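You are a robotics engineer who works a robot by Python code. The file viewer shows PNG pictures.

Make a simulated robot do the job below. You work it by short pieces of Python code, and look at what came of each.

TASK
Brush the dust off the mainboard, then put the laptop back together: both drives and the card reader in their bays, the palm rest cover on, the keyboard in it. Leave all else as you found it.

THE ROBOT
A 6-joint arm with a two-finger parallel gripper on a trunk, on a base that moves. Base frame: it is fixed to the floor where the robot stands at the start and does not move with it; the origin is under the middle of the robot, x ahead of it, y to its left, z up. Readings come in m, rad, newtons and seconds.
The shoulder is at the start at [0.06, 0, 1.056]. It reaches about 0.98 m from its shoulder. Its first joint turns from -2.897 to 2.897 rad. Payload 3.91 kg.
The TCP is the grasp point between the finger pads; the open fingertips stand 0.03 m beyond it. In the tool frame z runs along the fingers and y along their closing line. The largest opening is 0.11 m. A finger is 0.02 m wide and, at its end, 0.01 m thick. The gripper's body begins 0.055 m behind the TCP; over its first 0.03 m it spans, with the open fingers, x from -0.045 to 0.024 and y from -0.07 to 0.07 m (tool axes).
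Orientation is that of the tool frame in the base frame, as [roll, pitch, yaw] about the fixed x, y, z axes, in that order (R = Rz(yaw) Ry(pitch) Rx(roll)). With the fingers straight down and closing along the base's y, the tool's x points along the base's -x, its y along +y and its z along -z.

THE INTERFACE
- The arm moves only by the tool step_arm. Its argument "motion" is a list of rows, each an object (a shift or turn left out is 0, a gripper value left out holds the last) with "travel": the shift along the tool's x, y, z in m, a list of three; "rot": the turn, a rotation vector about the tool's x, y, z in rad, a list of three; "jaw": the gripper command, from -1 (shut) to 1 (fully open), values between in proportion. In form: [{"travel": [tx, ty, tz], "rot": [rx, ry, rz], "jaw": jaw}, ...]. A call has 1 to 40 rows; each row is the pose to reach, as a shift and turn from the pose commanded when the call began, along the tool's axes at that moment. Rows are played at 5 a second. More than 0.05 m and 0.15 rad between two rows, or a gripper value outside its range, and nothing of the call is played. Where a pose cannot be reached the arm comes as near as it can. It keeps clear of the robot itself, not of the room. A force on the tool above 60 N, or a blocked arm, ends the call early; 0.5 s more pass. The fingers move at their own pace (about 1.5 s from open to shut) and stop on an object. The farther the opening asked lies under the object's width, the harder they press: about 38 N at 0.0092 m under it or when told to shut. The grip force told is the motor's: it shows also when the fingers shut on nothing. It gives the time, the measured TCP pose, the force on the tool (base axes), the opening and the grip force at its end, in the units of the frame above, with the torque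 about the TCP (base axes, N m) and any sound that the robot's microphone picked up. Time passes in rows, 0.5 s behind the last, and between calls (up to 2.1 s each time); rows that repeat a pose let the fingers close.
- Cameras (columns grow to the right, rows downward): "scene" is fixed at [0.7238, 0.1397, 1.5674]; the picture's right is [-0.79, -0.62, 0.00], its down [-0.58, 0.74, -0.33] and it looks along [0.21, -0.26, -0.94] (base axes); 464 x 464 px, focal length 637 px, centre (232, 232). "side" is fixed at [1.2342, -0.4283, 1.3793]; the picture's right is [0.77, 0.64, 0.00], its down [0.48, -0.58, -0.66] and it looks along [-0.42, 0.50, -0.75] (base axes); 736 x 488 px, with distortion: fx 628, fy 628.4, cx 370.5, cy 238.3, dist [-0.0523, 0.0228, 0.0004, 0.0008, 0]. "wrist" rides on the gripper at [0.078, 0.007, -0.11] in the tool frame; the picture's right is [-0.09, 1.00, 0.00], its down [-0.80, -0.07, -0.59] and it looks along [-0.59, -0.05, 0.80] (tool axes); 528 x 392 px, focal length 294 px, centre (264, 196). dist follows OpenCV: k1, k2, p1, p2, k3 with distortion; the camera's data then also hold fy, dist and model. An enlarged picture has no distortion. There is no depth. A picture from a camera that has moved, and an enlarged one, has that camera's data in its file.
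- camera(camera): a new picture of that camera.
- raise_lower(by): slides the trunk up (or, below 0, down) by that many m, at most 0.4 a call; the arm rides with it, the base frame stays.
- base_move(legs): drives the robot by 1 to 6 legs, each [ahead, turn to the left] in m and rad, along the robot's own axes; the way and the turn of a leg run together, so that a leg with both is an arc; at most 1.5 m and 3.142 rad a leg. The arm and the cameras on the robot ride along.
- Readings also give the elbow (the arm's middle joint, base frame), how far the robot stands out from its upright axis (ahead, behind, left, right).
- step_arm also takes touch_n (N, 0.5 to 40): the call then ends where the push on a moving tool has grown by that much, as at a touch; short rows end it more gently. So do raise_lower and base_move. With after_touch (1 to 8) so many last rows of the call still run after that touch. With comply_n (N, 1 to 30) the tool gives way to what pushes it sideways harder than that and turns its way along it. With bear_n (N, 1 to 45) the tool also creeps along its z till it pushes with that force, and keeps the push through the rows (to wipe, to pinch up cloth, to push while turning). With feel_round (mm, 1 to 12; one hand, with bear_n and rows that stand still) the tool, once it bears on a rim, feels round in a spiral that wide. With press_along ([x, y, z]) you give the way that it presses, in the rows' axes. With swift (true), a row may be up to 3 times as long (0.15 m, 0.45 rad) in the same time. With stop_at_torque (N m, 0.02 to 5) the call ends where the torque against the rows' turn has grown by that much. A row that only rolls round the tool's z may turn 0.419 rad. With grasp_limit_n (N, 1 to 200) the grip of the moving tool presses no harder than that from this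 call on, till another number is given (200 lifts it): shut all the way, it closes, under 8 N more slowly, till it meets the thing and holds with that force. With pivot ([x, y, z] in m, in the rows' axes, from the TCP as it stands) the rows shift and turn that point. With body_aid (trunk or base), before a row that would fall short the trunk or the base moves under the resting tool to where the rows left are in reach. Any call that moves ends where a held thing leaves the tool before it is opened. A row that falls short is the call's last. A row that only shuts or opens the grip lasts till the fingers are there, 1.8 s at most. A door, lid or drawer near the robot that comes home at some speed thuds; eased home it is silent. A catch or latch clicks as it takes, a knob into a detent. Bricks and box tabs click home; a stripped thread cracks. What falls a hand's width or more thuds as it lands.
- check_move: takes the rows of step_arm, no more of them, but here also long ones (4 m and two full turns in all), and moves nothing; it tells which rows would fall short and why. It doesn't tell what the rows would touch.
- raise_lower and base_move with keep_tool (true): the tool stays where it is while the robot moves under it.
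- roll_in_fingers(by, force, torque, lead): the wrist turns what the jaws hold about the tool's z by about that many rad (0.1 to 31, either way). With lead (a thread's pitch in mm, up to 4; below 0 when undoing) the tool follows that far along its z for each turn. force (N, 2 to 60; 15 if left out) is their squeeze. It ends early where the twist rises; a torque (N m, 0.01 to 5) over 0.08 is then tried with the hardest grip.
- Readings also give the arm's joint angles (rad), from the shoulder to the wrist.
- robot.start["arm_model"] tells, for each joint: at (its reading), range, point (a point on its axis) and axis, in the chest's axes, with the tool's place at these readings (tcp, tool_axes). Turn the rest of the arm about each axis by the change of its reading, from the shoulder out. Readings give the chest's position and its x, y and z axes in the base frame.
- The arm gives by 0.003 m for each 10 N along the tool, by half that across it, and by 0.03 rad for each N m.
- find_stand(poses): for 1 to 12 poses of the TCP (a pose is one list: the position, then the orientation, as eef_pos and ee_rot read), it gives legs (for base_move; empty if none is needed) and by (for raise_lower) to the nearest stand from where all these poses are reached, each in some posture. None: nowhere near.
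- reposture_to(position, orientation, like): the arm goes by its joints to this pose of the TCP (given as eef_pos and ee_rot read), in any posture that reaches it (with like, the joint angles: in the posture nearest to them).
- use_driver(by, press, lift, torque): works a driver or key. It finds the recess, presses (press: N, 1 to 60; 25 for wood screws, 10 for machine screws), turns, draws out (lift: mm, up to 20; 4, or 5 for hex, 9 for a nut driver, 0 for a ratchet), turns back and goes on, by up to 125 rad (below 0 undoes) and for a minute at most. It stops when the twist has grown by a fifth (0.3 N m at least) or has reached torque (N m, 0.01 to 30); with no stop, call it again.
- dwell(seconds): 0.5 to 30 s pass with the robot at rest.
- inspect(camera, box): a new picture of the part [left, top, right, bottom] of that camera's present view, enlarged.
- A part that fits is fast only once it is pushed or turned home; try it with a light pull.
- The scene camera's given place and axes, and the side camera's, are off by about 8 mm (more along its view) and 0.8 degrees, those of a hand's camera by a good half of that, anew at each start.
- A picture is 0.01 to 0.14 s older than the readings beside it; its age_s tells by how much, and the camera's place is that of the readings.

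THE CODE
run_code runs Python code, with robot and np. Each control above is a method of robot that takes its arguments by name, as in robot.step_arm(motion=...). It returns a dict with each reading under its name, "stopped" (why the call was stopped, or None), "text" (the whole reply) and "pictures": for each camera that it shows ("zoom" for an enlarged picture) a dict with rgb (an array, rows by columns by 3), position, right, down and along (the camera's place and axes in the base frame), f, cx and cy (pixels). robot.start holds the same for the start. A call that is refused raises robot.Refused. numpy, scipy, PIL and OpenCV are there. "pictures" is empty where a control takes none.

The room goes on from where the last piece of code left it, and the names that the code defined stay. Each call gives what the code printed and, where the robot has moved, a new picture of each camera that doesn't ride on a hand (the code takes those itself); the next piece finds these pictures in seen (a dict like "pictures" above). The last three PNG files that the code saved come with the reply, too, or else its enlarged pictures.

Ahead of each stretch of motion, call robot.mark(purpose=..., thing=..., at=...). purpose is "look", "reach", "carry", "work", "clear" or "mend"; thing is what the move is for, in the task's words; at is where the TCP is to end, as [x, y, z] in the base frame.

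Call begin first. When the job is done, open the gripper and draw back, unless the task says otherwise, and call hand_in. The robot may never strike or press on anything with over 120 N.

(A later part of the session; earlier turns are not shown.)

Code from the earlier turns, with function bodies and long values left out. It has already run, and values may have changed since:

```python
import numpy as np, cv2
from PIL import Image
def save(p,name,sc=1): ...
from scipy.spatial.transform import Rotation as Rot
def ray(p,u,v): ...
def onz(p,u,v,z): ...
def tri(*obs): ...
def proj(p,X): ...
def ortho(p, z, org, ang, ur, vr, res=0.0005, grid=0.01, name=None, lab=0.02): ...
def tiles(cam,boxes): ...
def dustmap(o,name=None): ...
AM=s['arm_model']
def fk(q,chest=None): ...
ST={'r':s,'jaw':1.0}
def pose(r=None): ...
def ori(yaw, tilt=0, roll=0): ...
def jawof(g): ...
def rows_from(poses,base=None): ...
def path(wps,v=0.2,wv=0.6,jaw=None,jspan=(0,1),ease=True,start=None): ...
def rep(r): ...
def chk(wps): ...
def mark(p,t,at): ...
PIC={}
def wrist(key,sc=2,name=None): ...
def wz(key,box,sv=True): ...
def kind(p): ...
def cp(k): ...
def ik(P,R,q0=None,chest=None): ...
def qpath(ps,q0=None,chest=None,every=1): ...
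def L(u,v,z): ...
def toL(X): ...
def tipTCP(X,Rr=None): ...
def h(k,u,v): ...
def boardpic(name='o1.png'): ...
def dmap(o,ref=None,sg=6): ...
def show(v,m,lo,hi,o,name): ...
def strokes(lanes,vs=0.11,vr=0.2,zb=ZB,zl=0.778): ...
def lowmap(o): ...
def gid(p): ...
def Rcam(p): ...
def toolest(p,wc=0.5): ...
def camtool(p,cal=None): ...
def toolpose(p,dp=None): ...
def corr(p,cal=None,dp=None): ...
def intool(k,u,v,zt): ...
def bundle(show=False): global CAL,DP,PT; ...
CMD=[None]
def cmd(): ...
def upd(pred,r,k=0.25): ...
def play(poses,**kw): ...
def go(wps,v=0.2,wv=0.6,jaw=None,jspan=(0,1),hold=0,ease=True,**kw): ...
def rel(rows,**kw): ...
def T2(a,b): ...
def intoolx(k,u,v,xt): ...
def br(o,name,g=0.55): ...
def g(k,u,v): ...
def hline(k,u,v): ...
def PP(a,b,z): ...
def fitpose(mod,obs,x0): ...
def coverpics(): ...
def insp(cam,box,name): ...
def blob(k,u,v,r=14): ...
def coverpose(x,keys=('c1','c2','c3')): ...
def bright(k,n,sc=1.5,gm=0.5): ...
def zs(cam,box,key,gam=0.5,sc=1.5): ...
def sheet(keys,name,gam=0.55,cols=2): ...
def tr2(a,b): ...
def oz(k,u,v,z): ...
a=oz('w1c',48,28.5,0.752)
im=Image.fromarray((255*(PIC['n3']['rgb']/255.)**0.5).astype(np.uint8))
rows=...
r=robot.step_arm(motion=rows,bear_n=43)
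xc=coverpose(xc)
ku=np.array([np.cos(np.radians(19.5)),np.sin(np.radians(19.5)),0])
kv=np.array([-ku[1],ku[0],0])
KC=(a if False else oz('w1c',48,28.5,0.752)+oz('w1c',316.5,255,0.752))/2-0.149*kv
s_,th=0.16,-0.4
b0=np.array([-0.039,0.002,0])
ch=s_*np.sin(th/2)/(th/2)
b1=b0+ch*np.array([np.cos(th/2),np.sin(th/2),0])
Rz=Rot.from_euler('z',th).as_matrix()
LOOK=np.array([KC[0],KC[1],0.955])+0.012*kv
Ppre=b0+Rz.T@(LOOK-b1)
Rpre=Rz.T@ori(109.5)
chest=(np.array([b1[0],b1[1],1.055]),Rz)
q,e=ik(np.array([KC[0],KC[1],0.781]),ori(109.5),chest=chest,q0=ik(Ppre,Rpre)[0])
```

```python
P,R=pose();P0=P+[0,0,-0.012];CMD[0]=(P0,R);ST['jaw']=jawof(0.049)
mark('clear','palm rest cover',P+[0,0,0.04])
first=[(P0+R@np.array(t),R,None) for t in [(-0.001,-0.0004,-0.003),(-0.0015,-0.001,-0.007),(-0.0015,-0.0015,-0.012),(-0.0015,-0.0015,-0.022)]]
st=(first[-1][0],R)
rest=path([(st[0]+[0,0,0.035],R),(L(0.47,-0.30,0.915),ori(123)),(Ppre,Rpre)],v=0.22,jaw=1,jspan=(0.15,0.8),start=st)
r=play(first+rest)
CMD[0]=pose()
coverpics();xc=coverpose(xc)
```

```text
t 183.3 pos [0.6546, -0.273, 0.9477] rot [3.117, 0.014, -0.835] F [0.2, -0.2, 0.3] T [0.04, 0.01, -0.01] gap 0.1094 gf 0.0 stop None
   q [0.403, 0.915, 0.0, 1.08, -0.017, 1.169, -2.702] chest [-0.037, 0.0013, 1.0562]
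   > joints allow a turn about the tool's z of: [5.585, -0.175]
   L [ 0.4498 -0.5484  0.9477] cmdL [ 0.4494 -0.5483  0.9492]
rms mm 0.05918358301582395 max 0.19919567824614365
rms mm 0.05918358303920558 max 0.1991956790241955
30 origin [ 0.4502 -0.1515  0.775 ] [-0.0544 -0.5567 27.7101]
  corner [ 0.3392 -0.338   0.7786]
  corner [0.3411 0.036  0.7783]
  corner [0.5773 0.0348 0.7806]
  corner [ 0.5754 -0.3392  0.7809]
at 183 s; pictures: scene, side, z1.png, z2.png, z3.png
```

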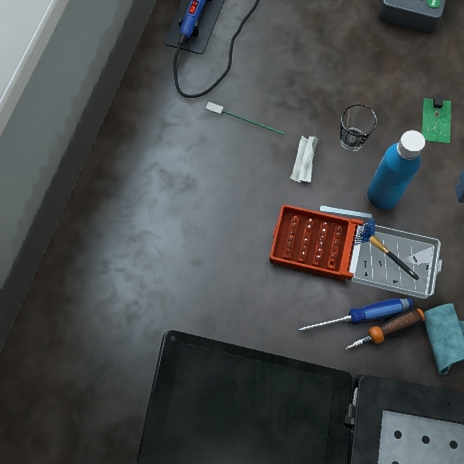

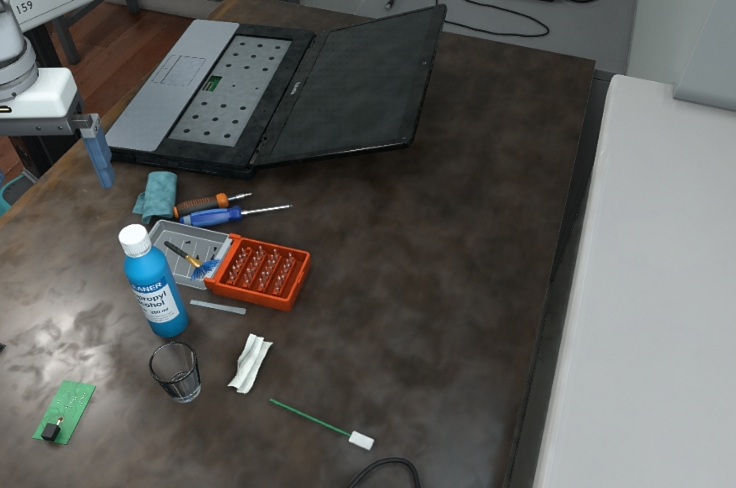

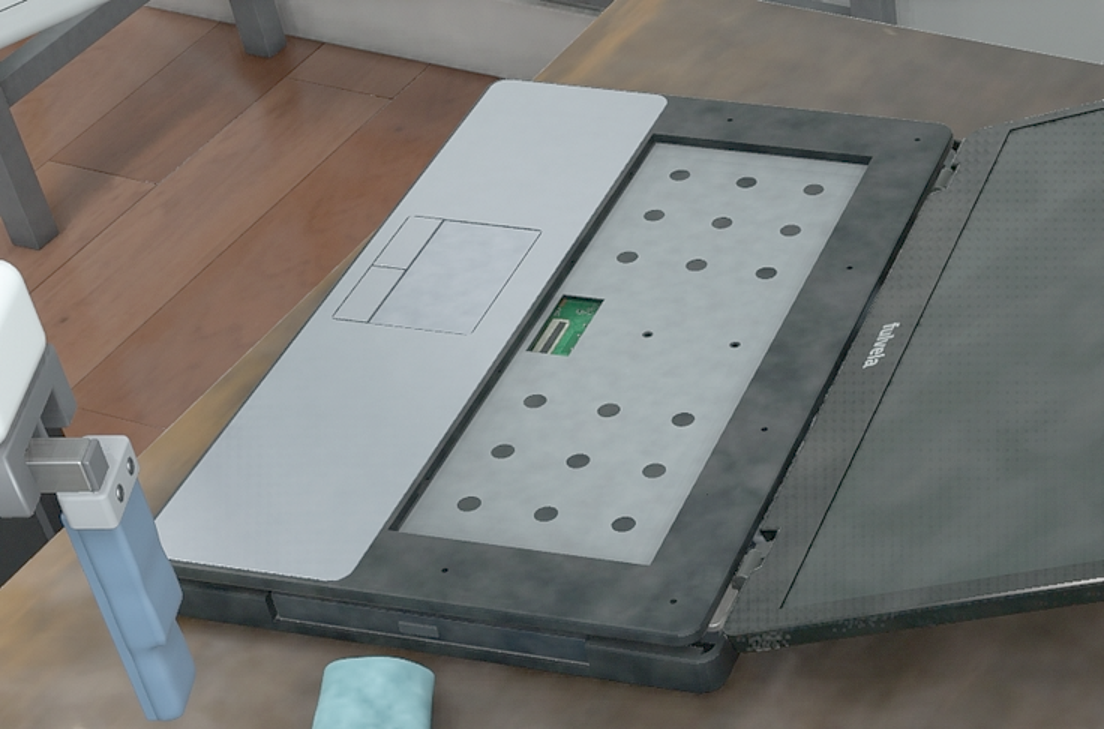

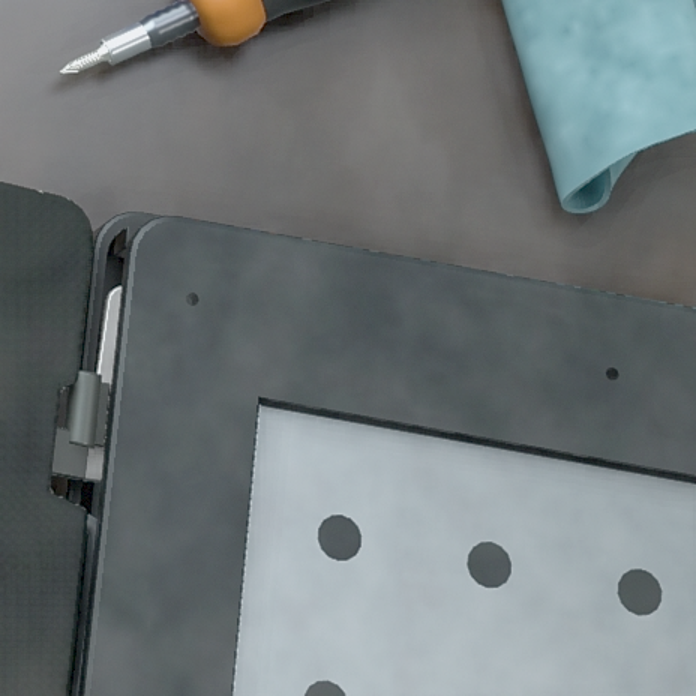

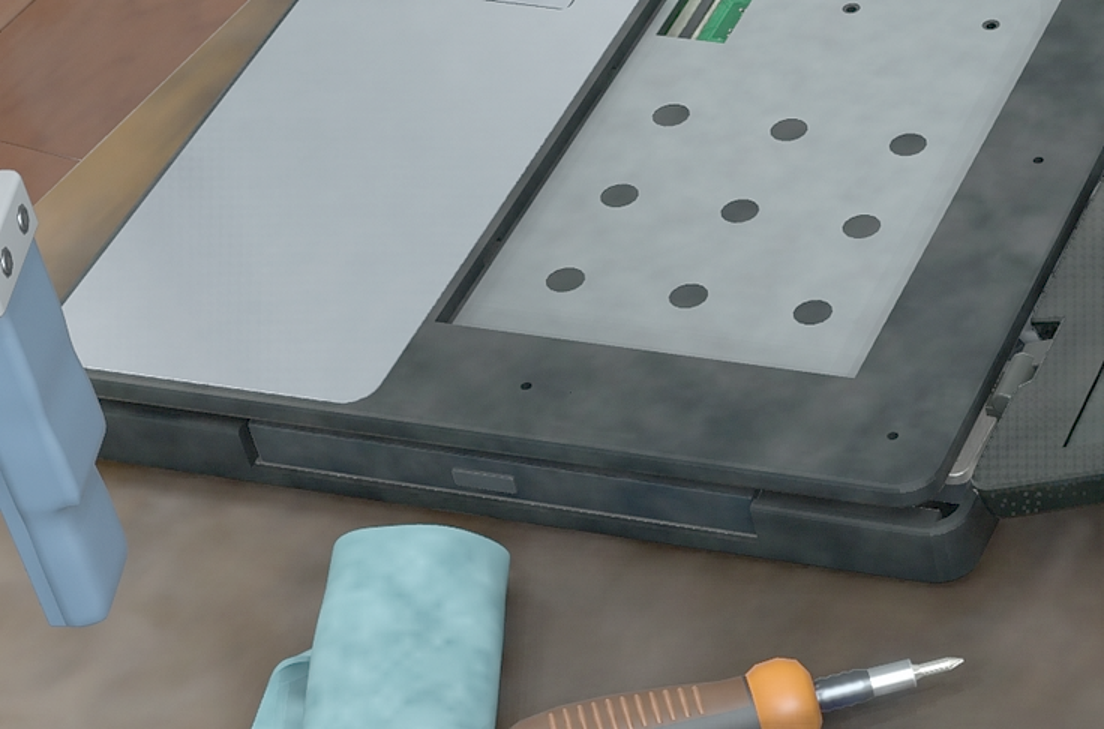

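```python
mark('reach','keyboard',[KC[0],KC[1],0.781])
r=robot.base_move(legs=[[0.16,-0.4]]);ST['r']=r;rep(r);CMD[0]=pose()
wrist('kb0')
wz('kb0a',[150,0,380,260])
```

```text
t 185.5 pos [0.6529, -0.5365, 0.9472] rot [3.116, 0.012, -1.242] F [-0.7, -0.7, -1.0] T [0.03, 0.0, 0.01] gap 0.1094 gf 0.0 stop None
   q [0.401, 0.913, 0.0, 1.084, -0.019, 1.166, -2.7] chest [0.1249, -0.013, 1.0559]
at 185 s; pictures: scene, side, kb0.png, kb0a.png
```

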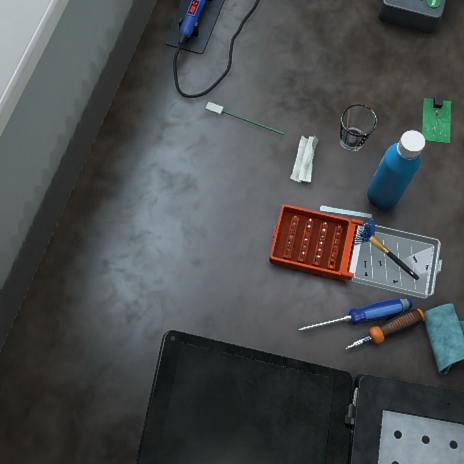

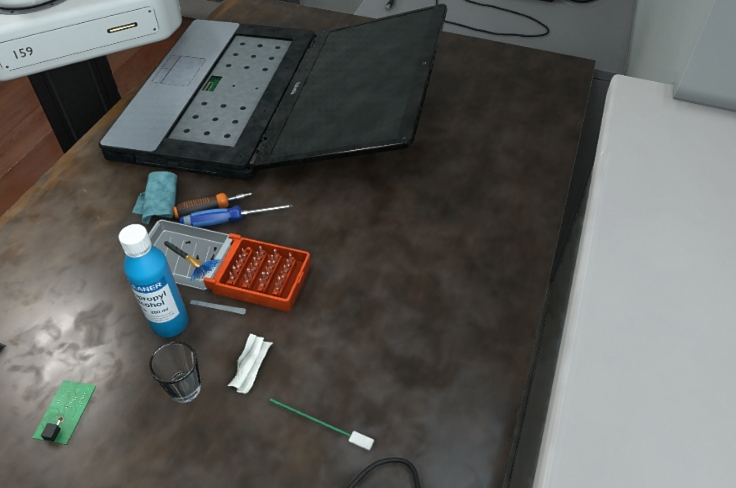

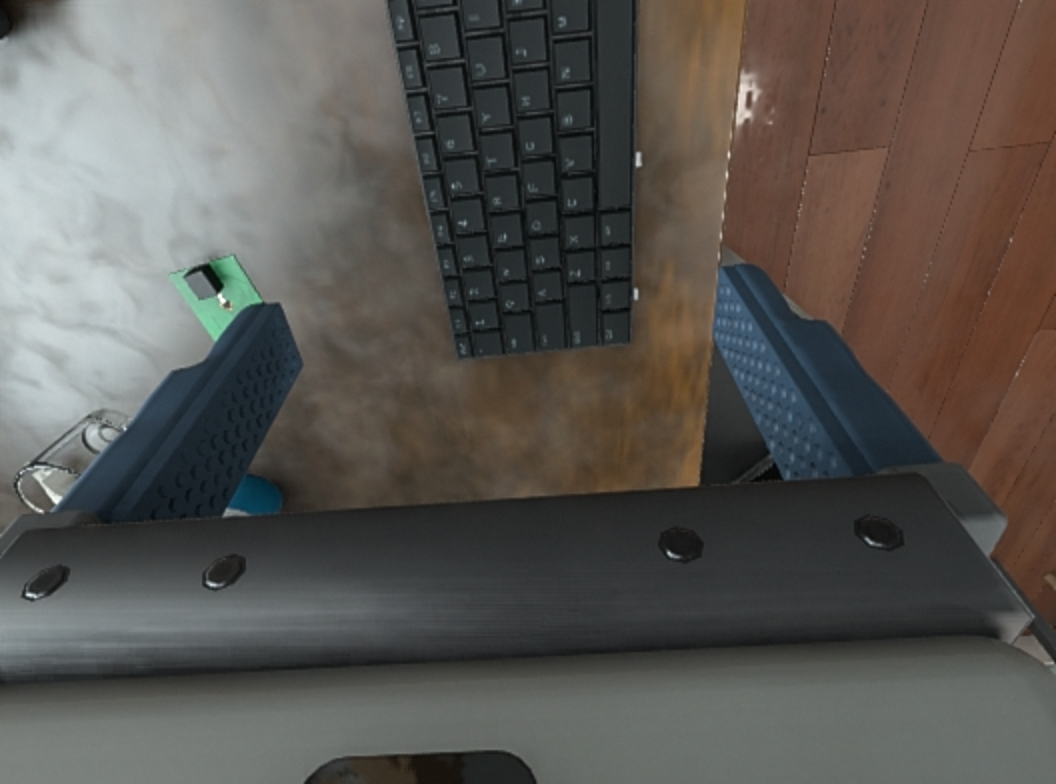

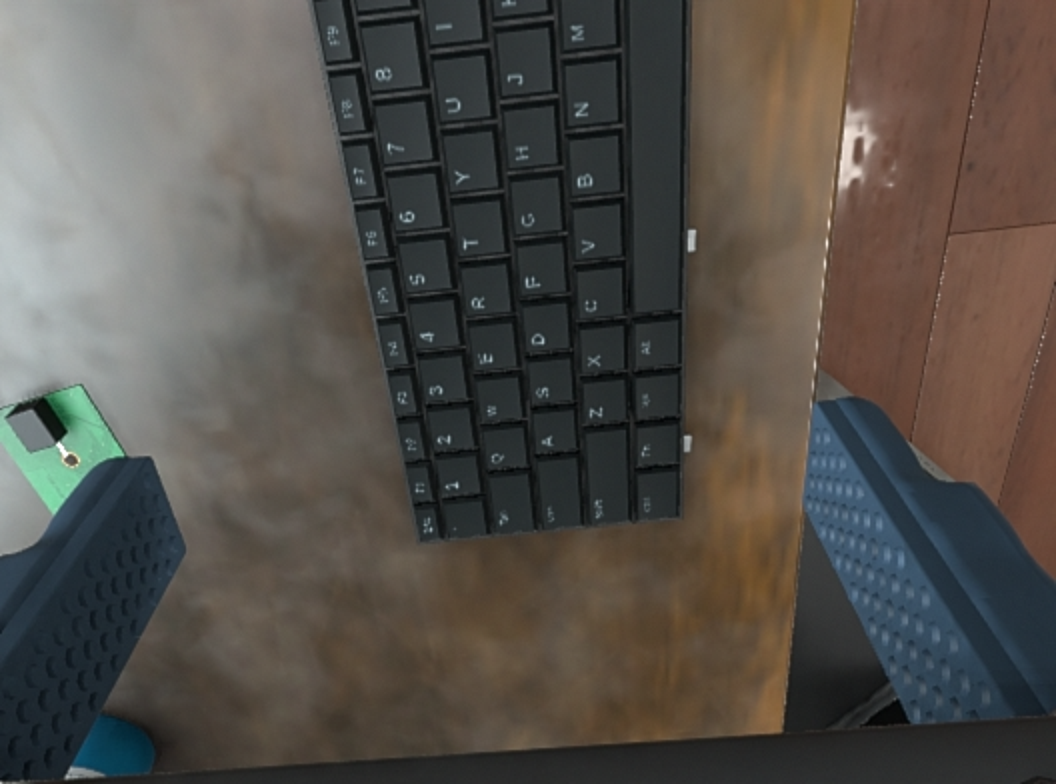

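```python
def wzb(key,box,gam=0.55):
    wz(key,box,sv=False);im=Image.fromarray((255*(PIC[key]['rgb']/255.)**gam).astype(np.uint8));im.resize((1056,784),Image.BICUBIC).save(key+'.png')
wzb('kb0b',[215,105,335,195]);wzb('kb0c',[185,0,335,111])
o=ortho([cp('kb0a'),cp('kb0c'),cp('kb0b')],0.752,KC[:2],np.radians(19.5),(-0.075,0.075),(-0.06,0.17),res=0.0002,grid=0.01)
Image.fromarray((255*(o/255.)**0.6).astype(np.uint8)).save('o1.png')
```

```text
at 185 s; pictures: kb0b.png, kb0c.png, o1.png
```

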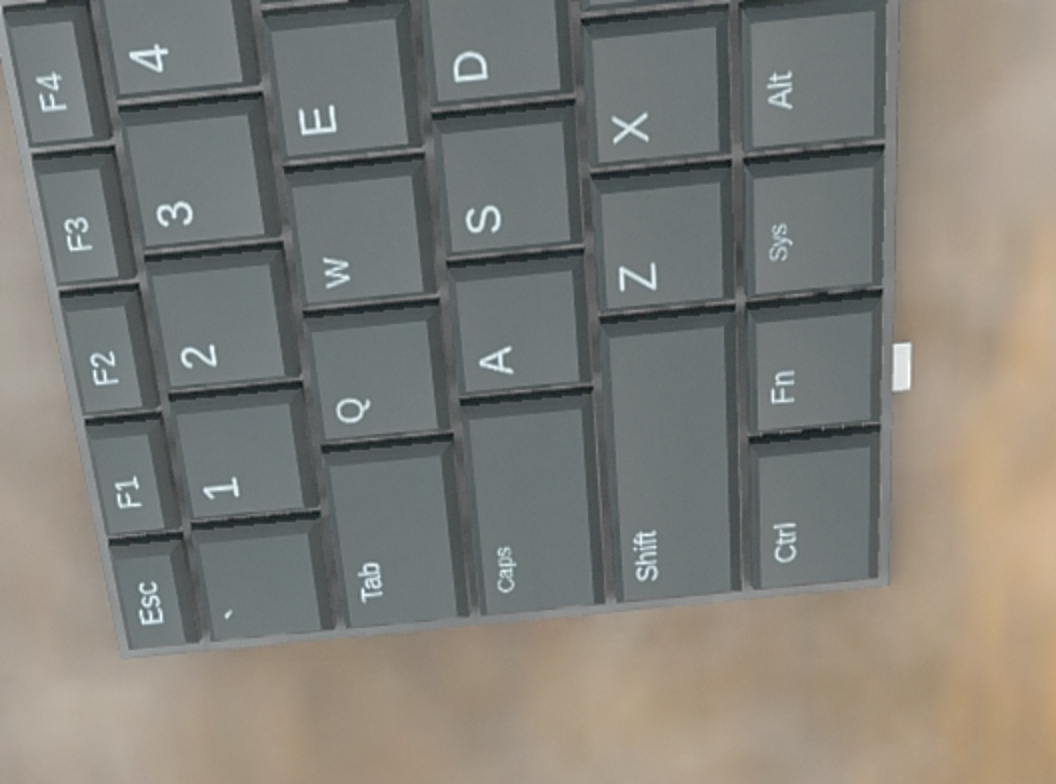

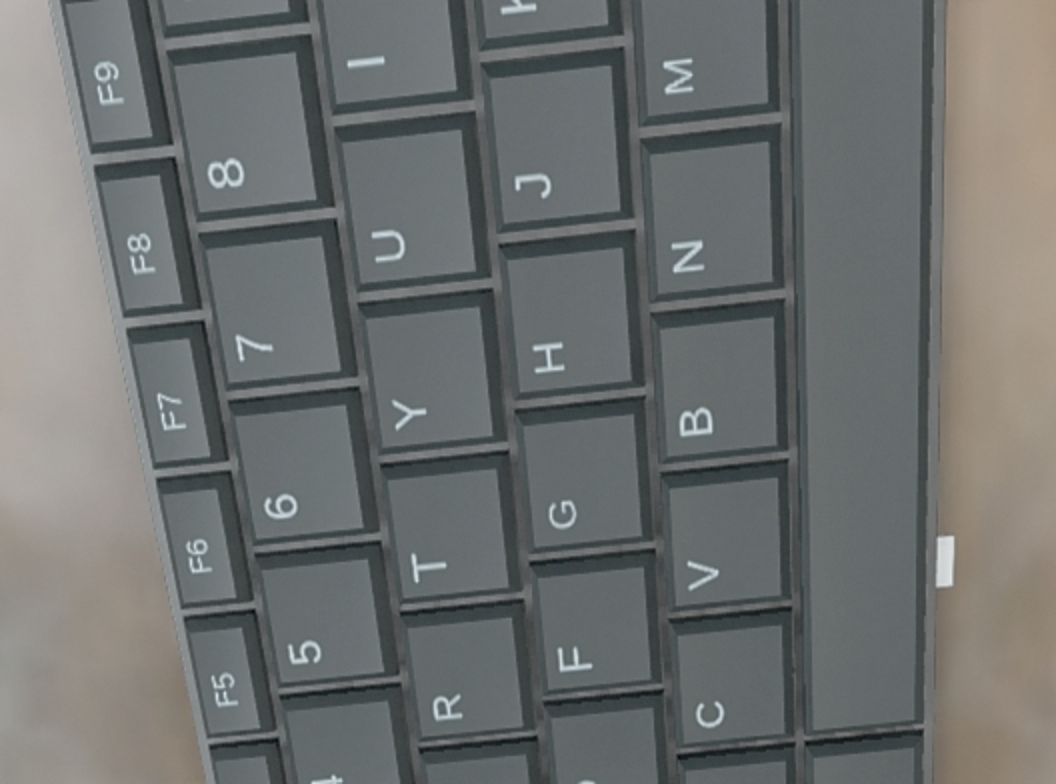

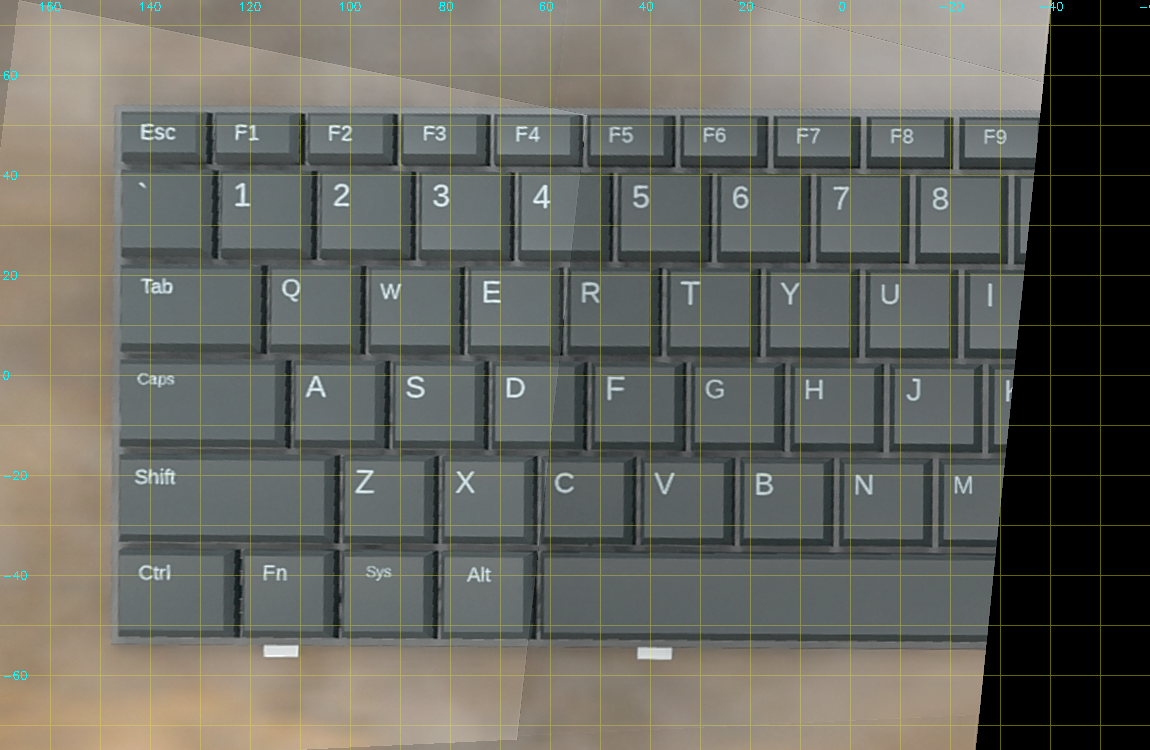

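```python
KC2=KC-0.00065*ku-0.0015*kv;RK=ori(109.2)
mark('reach','keyboard',[KC2[0],KC2[1],0.781])
r=go([([KC2[0],KC2[1],0.86],RK),([KC2[0],KC2[1],0.794],RK)],v=0.14,hold=1)
wrist('kb1');wzb('kb1a',[90,110,210,200]);wzb('kb1b',[320,100,440,190])
```

```text
t 187.5 pos [0.6491, -0.5653, 0.7933] rot [-3.141, 0.001, -1.232] F [0.2, 0.1, 0.2] T [0.03, -0.02, 0.02] gap 0.1094 gf 0.0 stop None
   q [0.438, 1.164, 0.0, 1.016, 0.002, 0.962, -2.754] chest [0.125, -0.013, 1.0559]
   > joints allow a turn about the tool's z of: [5.76, -0.175]
   L [ 0.3077 -0.8039  0.7933] cmdL [ 0.3085 -0.8045  0.7938]
at 188 s; pictures: scene, side, kb1.png, kb1a.png, kb1b.png
```

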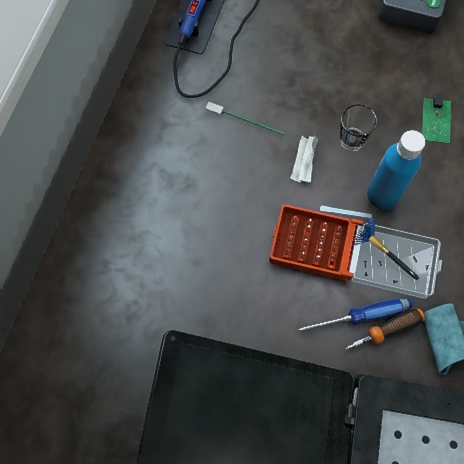

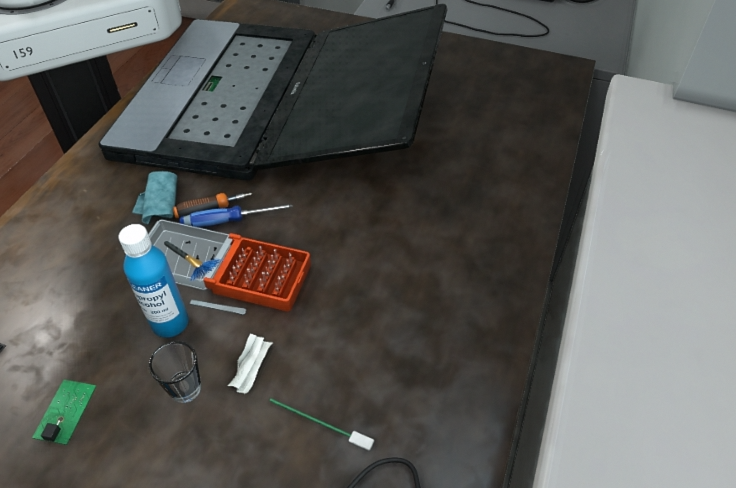

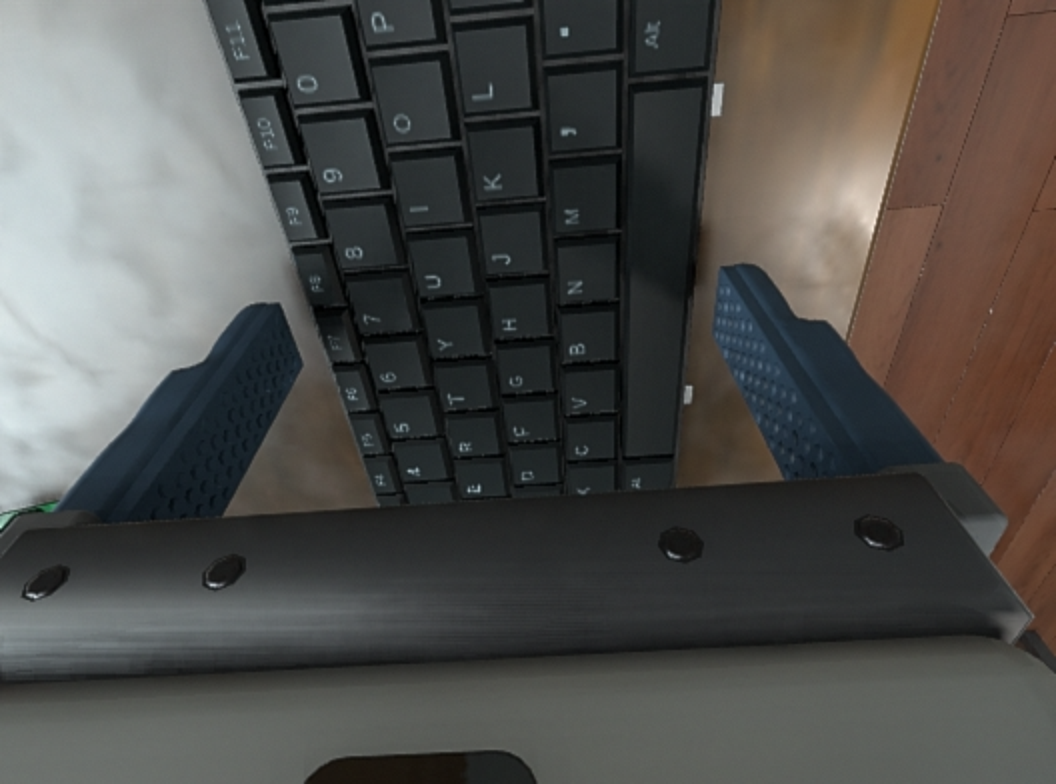

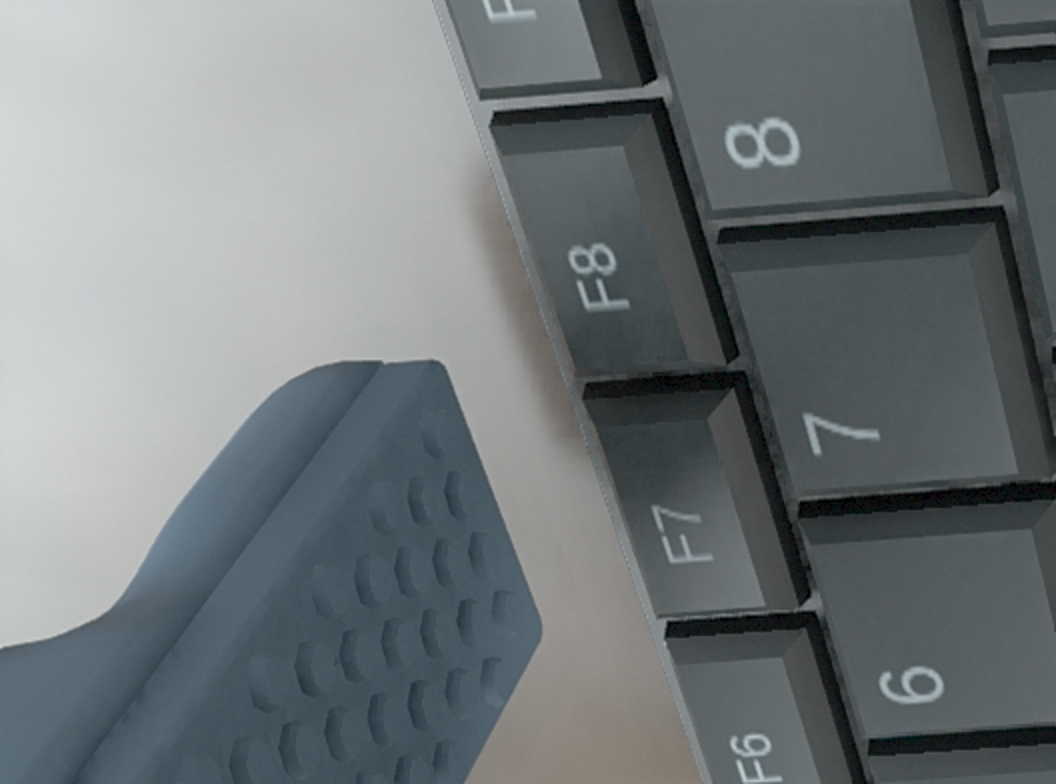

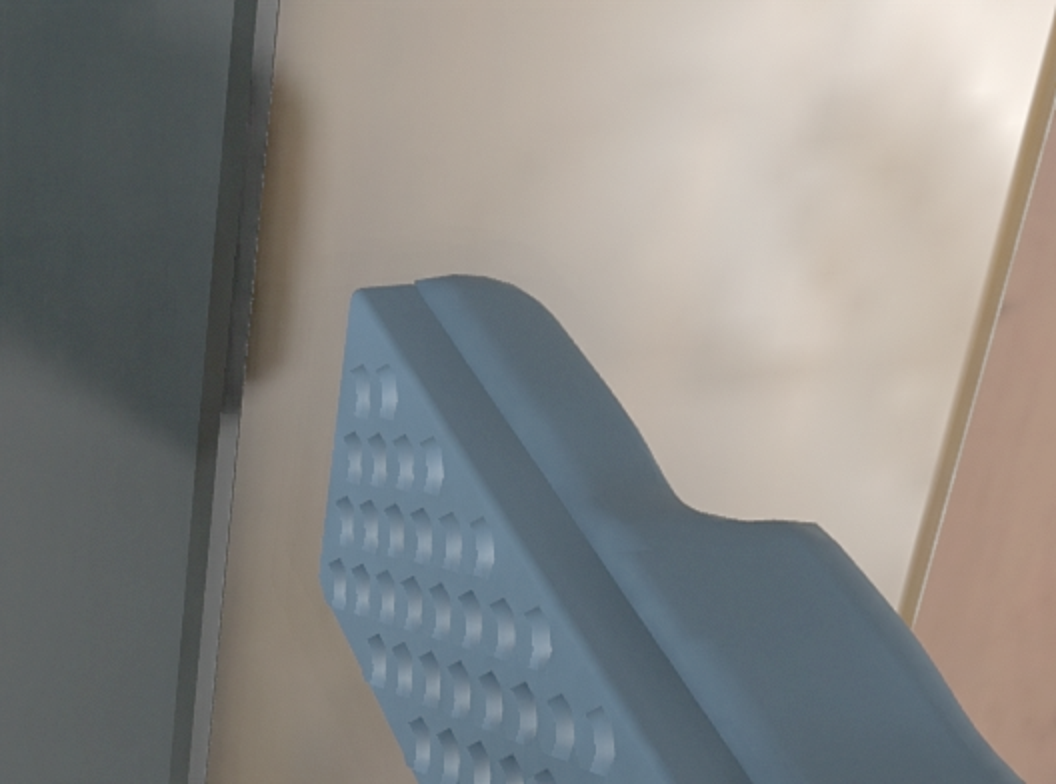

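```python
for zt in [0.040,0.0415,0.043]:
    print('zt',zt)
    print(' rear',[np.round(intool('kb1a',u,v,zt)[:2]*1000,1) for u,v in [(433,0),(700,783)]])
    print(' front',[np.round(intool('kb1b',u,v,zt)[:2]*1000,1) for u,v in [(279,0),(203,783)]])
    print(' tabs',[np.round(intool('kb1',u,v,zt)[:2]*1000,1) for u,v in [(717,99.5),(688,394.5)]])
print('fingers',[np.round(intool('kb1a',u,v,0.030)[:2]*1000,1) for u,v in [(443,362),(543,632)]],[np.round(intool('kb1b',u,v,0.030)[:2]*1000,1) for u,v in [(353,290),(320,580)]])
# triangulate the left inner tab and plate junctions for heights
X,e=tr2(('kb0c',945/2,561/2),('kb1',688/2,394.5/2));print('tab',X,e)
X,e=tr2(('kb0c',181/2,152/2),('kb1a',667/2,90/2));print('plate F8/F9',X,e)
X,e=tr2(('kb0c',226/2,173/2),('kb1a',763/2,143/2));print('key 8',X,e)
```

```text
zt 0.04
 rear [array([ 27.4, -53.7]), array([-29.9, -54.1])]
 front [array([23. , 52.9]), array([-32. ,  52.5])]
 tabs [array([45.7, 54.1]), array([-37.8,  53.7])]
zt 0.0415
 rear [array([ 26.9, -54.4]), array([-31. , -54.8])]
 front [array([22.4, 53.3]), array([-33.1,  52.9])]
 tabs [array([45.4, 54.5]), array([-38.9,  54.2])]
zt 0.043
 rear [array([ 26.4, -55. ]), array([-32.1, -55.5])]
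 front [array([21.9, 53.7]), array([-34.2,  53.3])]
 tabs [array([45.1, 54.9]), array([-40.1,  54.6])]
fingers [array([  9.4, -55.9]), array([ -9.9, -56.1])] [array([ 9.4, 55.9]), array([-9.8, 55.9])]
tab [ 0.5852 -0.5453  0.751 ] [np.float64(0.00030974247769421486), np.float64(0.000309742477694084)]
plate F8/F9 [ 0.6957 -0.5705  0.7539] [np.float64(0.00019657593031424442), np.float64(0.00019657593031428795)]
key 8 [ 0.6896 -0.5699  0.7564] [np.float64(3.2068362750412274e-05), np.float64(3.206836275057851e-05)]
at 188 s; pictures: none, as the robot has not moved
```

```python
mark('reach','keyboard',[KC2[0]+0.001,KC2[1]-0.0025,0.781])
r=rel([([0.0015,-0.0004,0.003],[0,0,0.004]),([0.0027,-0.0006,0.006],[0,0,0.007]),([0.0027,-0.0006,0.009],[0,0,0.007]),([0.0027,-0.0006,0.0115],[0,0,0.007]),([0.0027,-0.0006,0.013],[0,0,0.007]),([0.0027,-0.0006,0.0145],[0,0,0.007]),([0.0027,-0.0006,0.016],[0,0,0.007])],touch_n=4)
wzb('kb2a',[90,110,210,200]);wzb('kb2b',[320,100,440,190])
```

```text
t 189.7 pos [0.6532, -0.5686, 0.7803] rot [3.14, 0.0, -1.241] F [0.6, 0.4, 0.8] T [0.06, -0.04, 0.03] gap 0.1094 gf 0.1 stop stopped in row 7: the force on the tool changed by as much as was asked; the commanded pose now lies on the row's line, as far along as the tool got
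   q [0.438, 1.199, 0.0, 0.981, 0.0, 0.963, -2.745] chest [0.125, -0.013, 1.0558]
   > joints allow a turn about the tool's z of: [5.76, -0.175]
   > stopped in row 7: the force on the tool changed by as much as was asked; the commanded pose now lies on the row's line, as far along as the tool got
   L [ 0.3098 -0.8087  0.7803] cmdL [ 0.3098 -0.8087  0.7803]
at 190 s; pictures: scene, side, kb2a.png, kb2b.png
```

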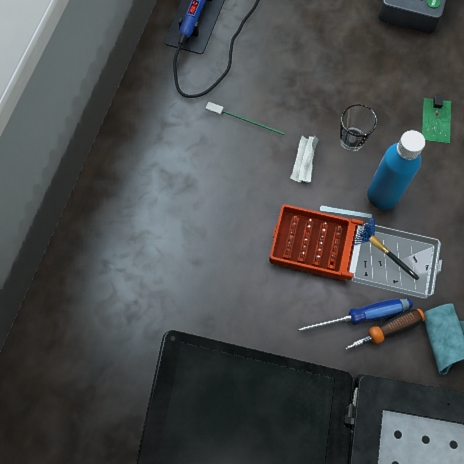

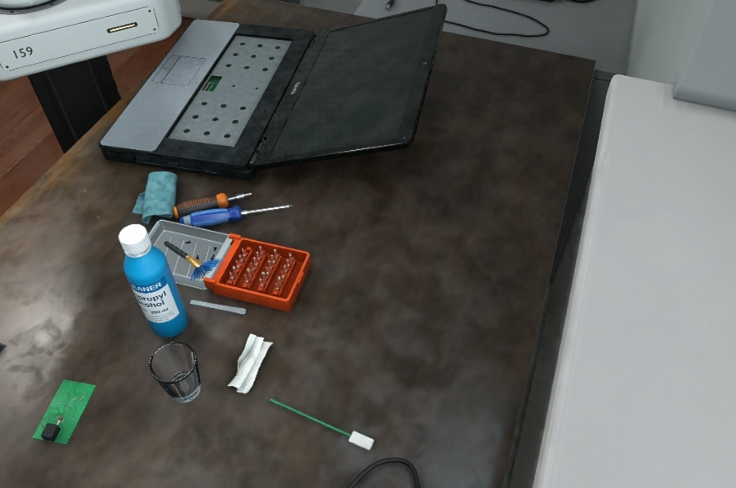

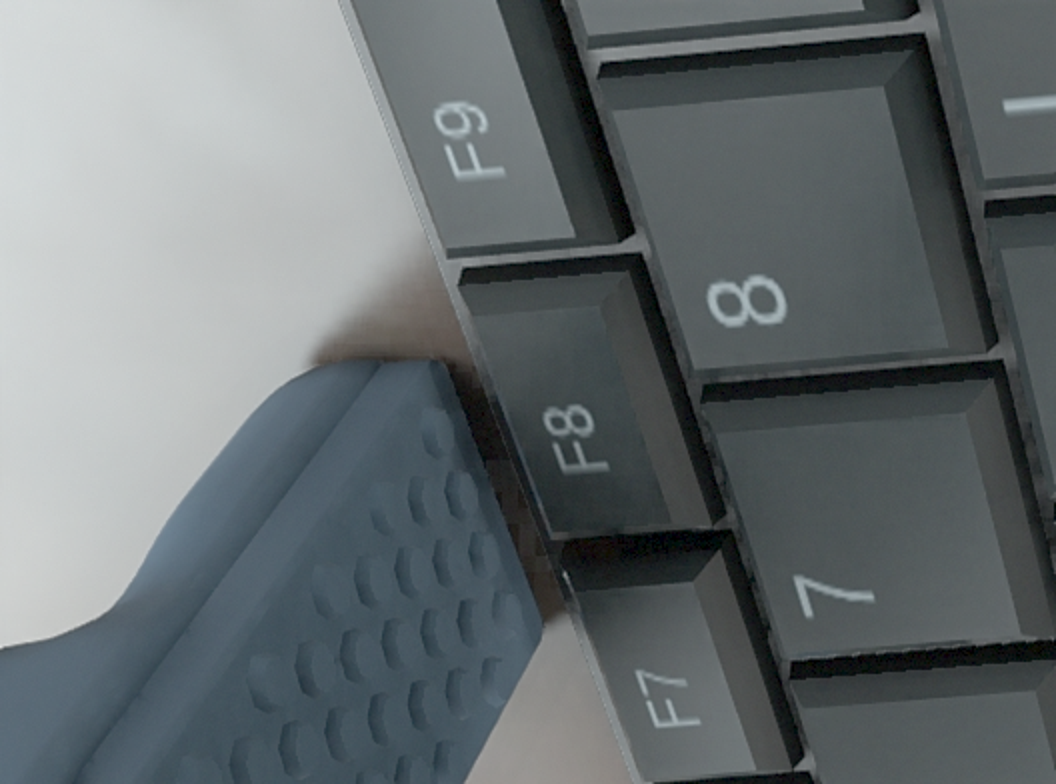

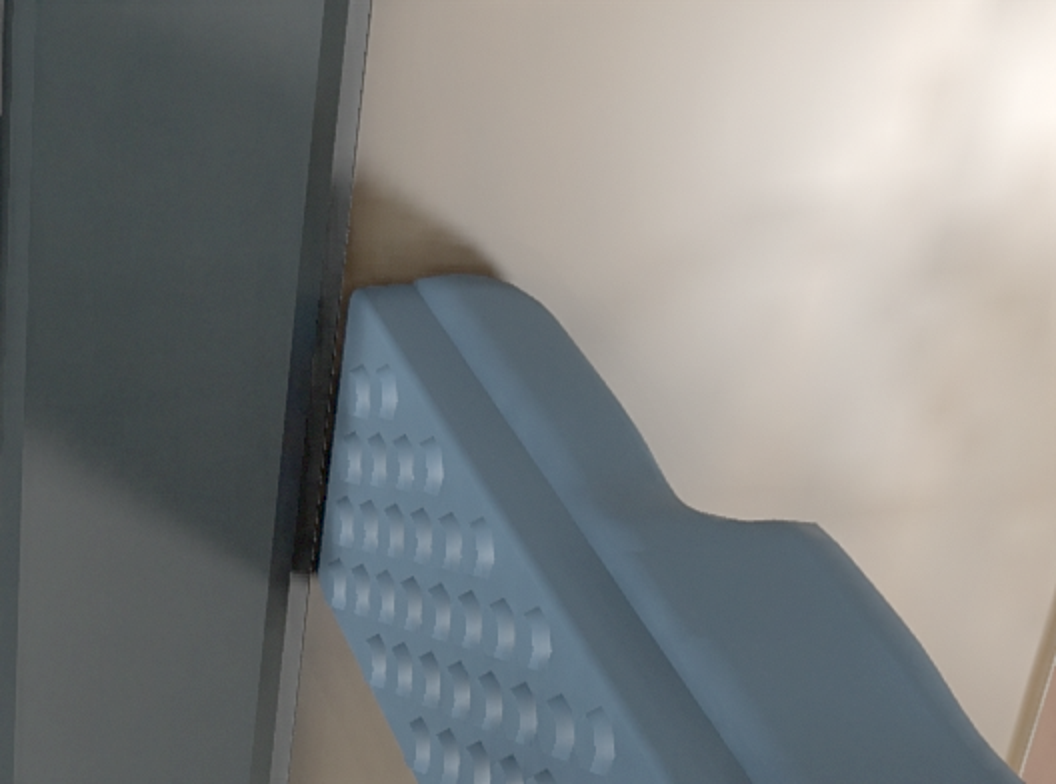

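```python
mark('reach','keyboard',pose()[0])
r=rel([([0,0,0.0006],None,jawof(0.092)),([0,0,0.0006],None,jawof(0.092))])
wrist('kb3');wzb('kb3a',[90,110,210,200]);wzb('kb3b',[320,100,440,190])
```

```text
t 190.4 pos [0.6528, -0.5681, 0.7803] rot [3.14, -0.002, -1.241] F [0.5, 0.4, 3.3] T [0.1, 0.01, 0.12] gap 0.1071 gf 37.2 stop None
   q [0.438, 1.197, 0.0, 0.984, 0.0, 0.962, -2.744] chest [0.1249, -0.0129, 1.0559]
   > joints allow a turn about the tool's z of: [5.76, -0.175]
   L [ 0.3097 -0.8081  0.7803] cmdL [ 0.3098 -0.8085  0.7799]
at 190 s; pictures: scene, side, kb3.png, kb3a.png, kb3b.png
```

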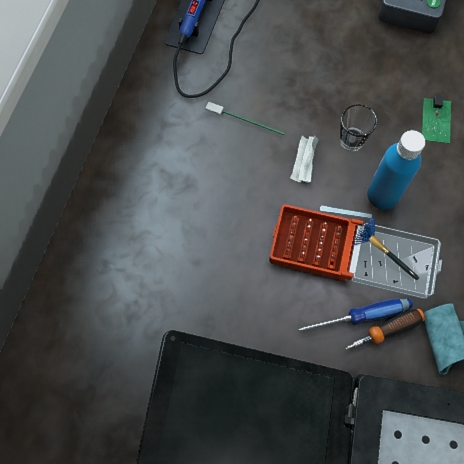

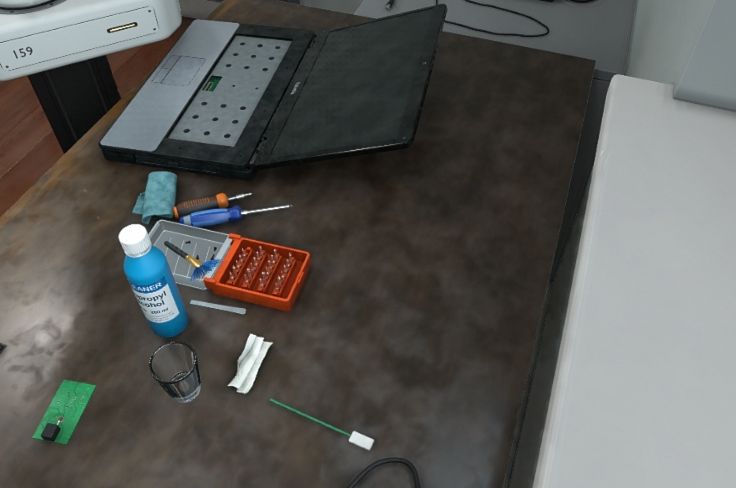

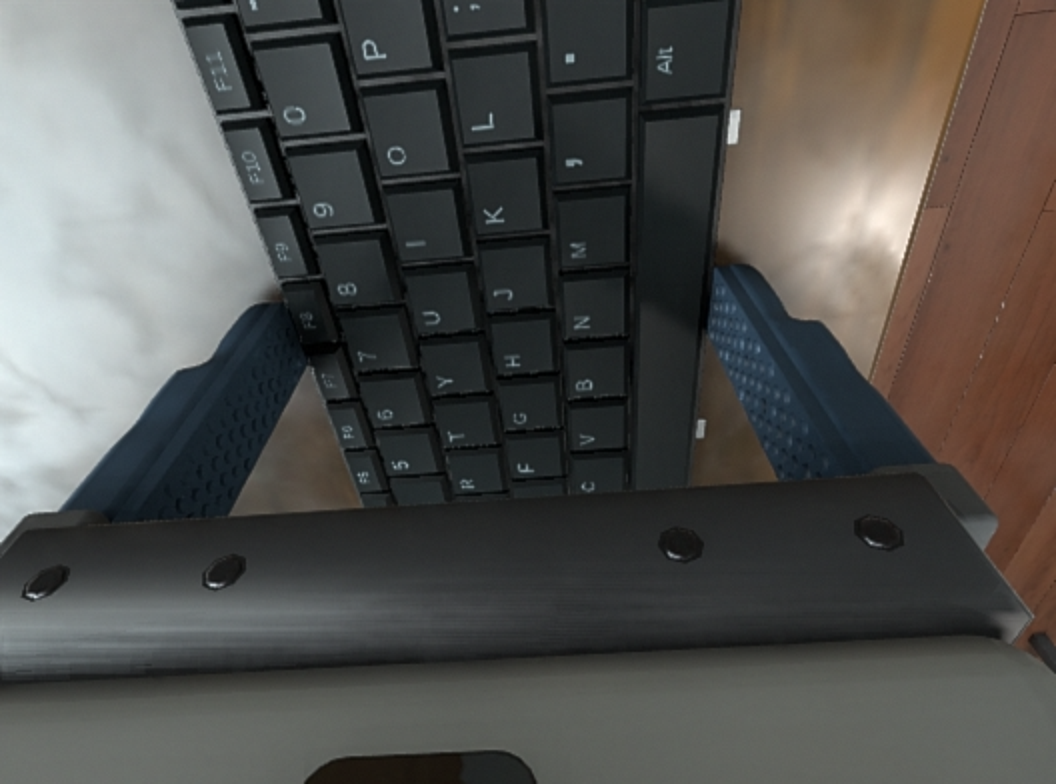

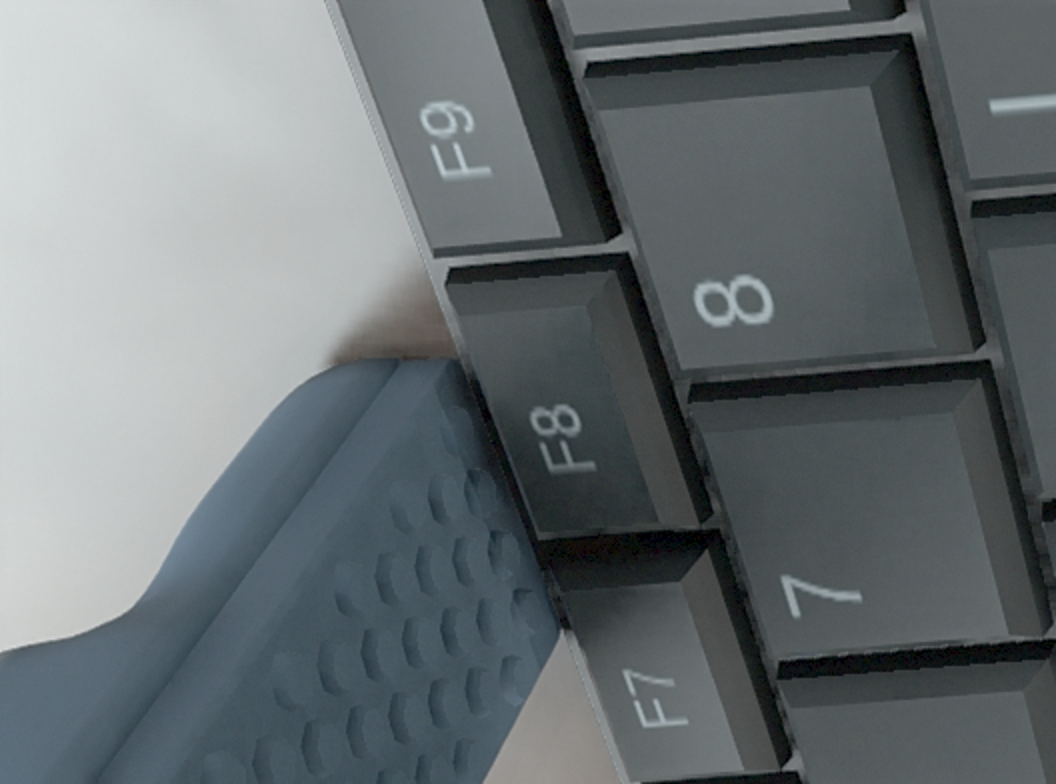

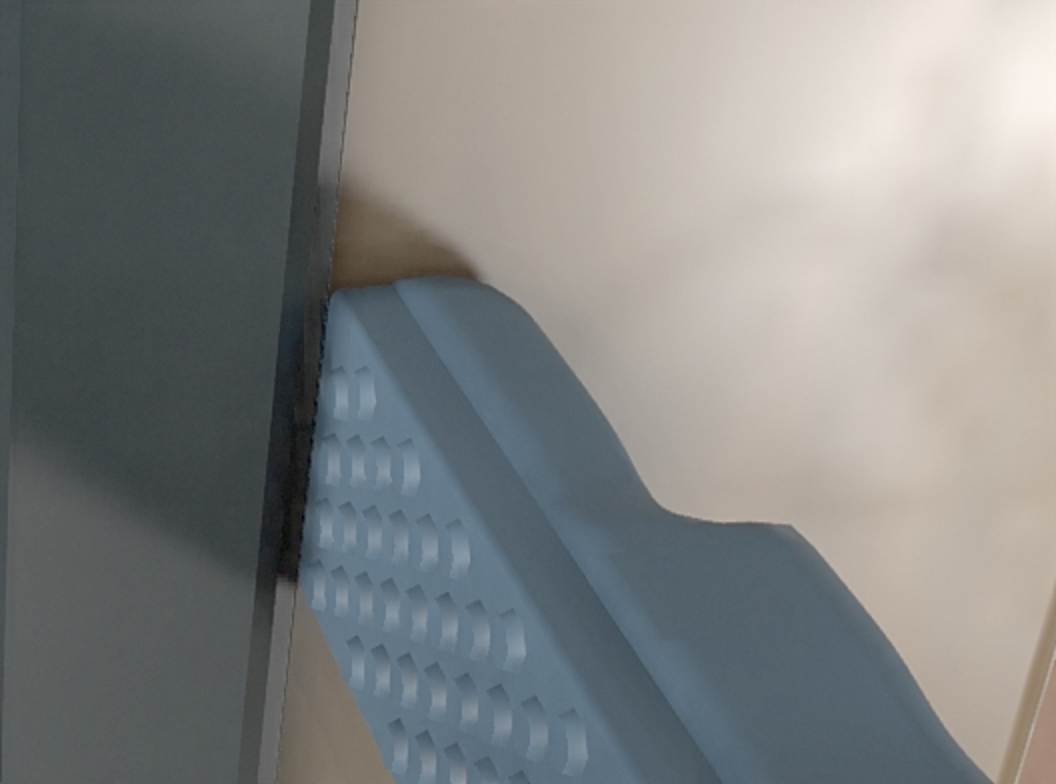

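```python
zs('side',[160,108,270,181],'h1',gam=0.5);zs('side',[215,12,325,85],'h2',gam=0.5);zs('scene',[364,395,424,455],'h3',sc=2)
```

```text
h1 (486, 736, 3)
h2 (486, 736, 3)
h3 (464, 464, 3)
at 190 s; pictures: h1.png, h2.png, h3.png
```

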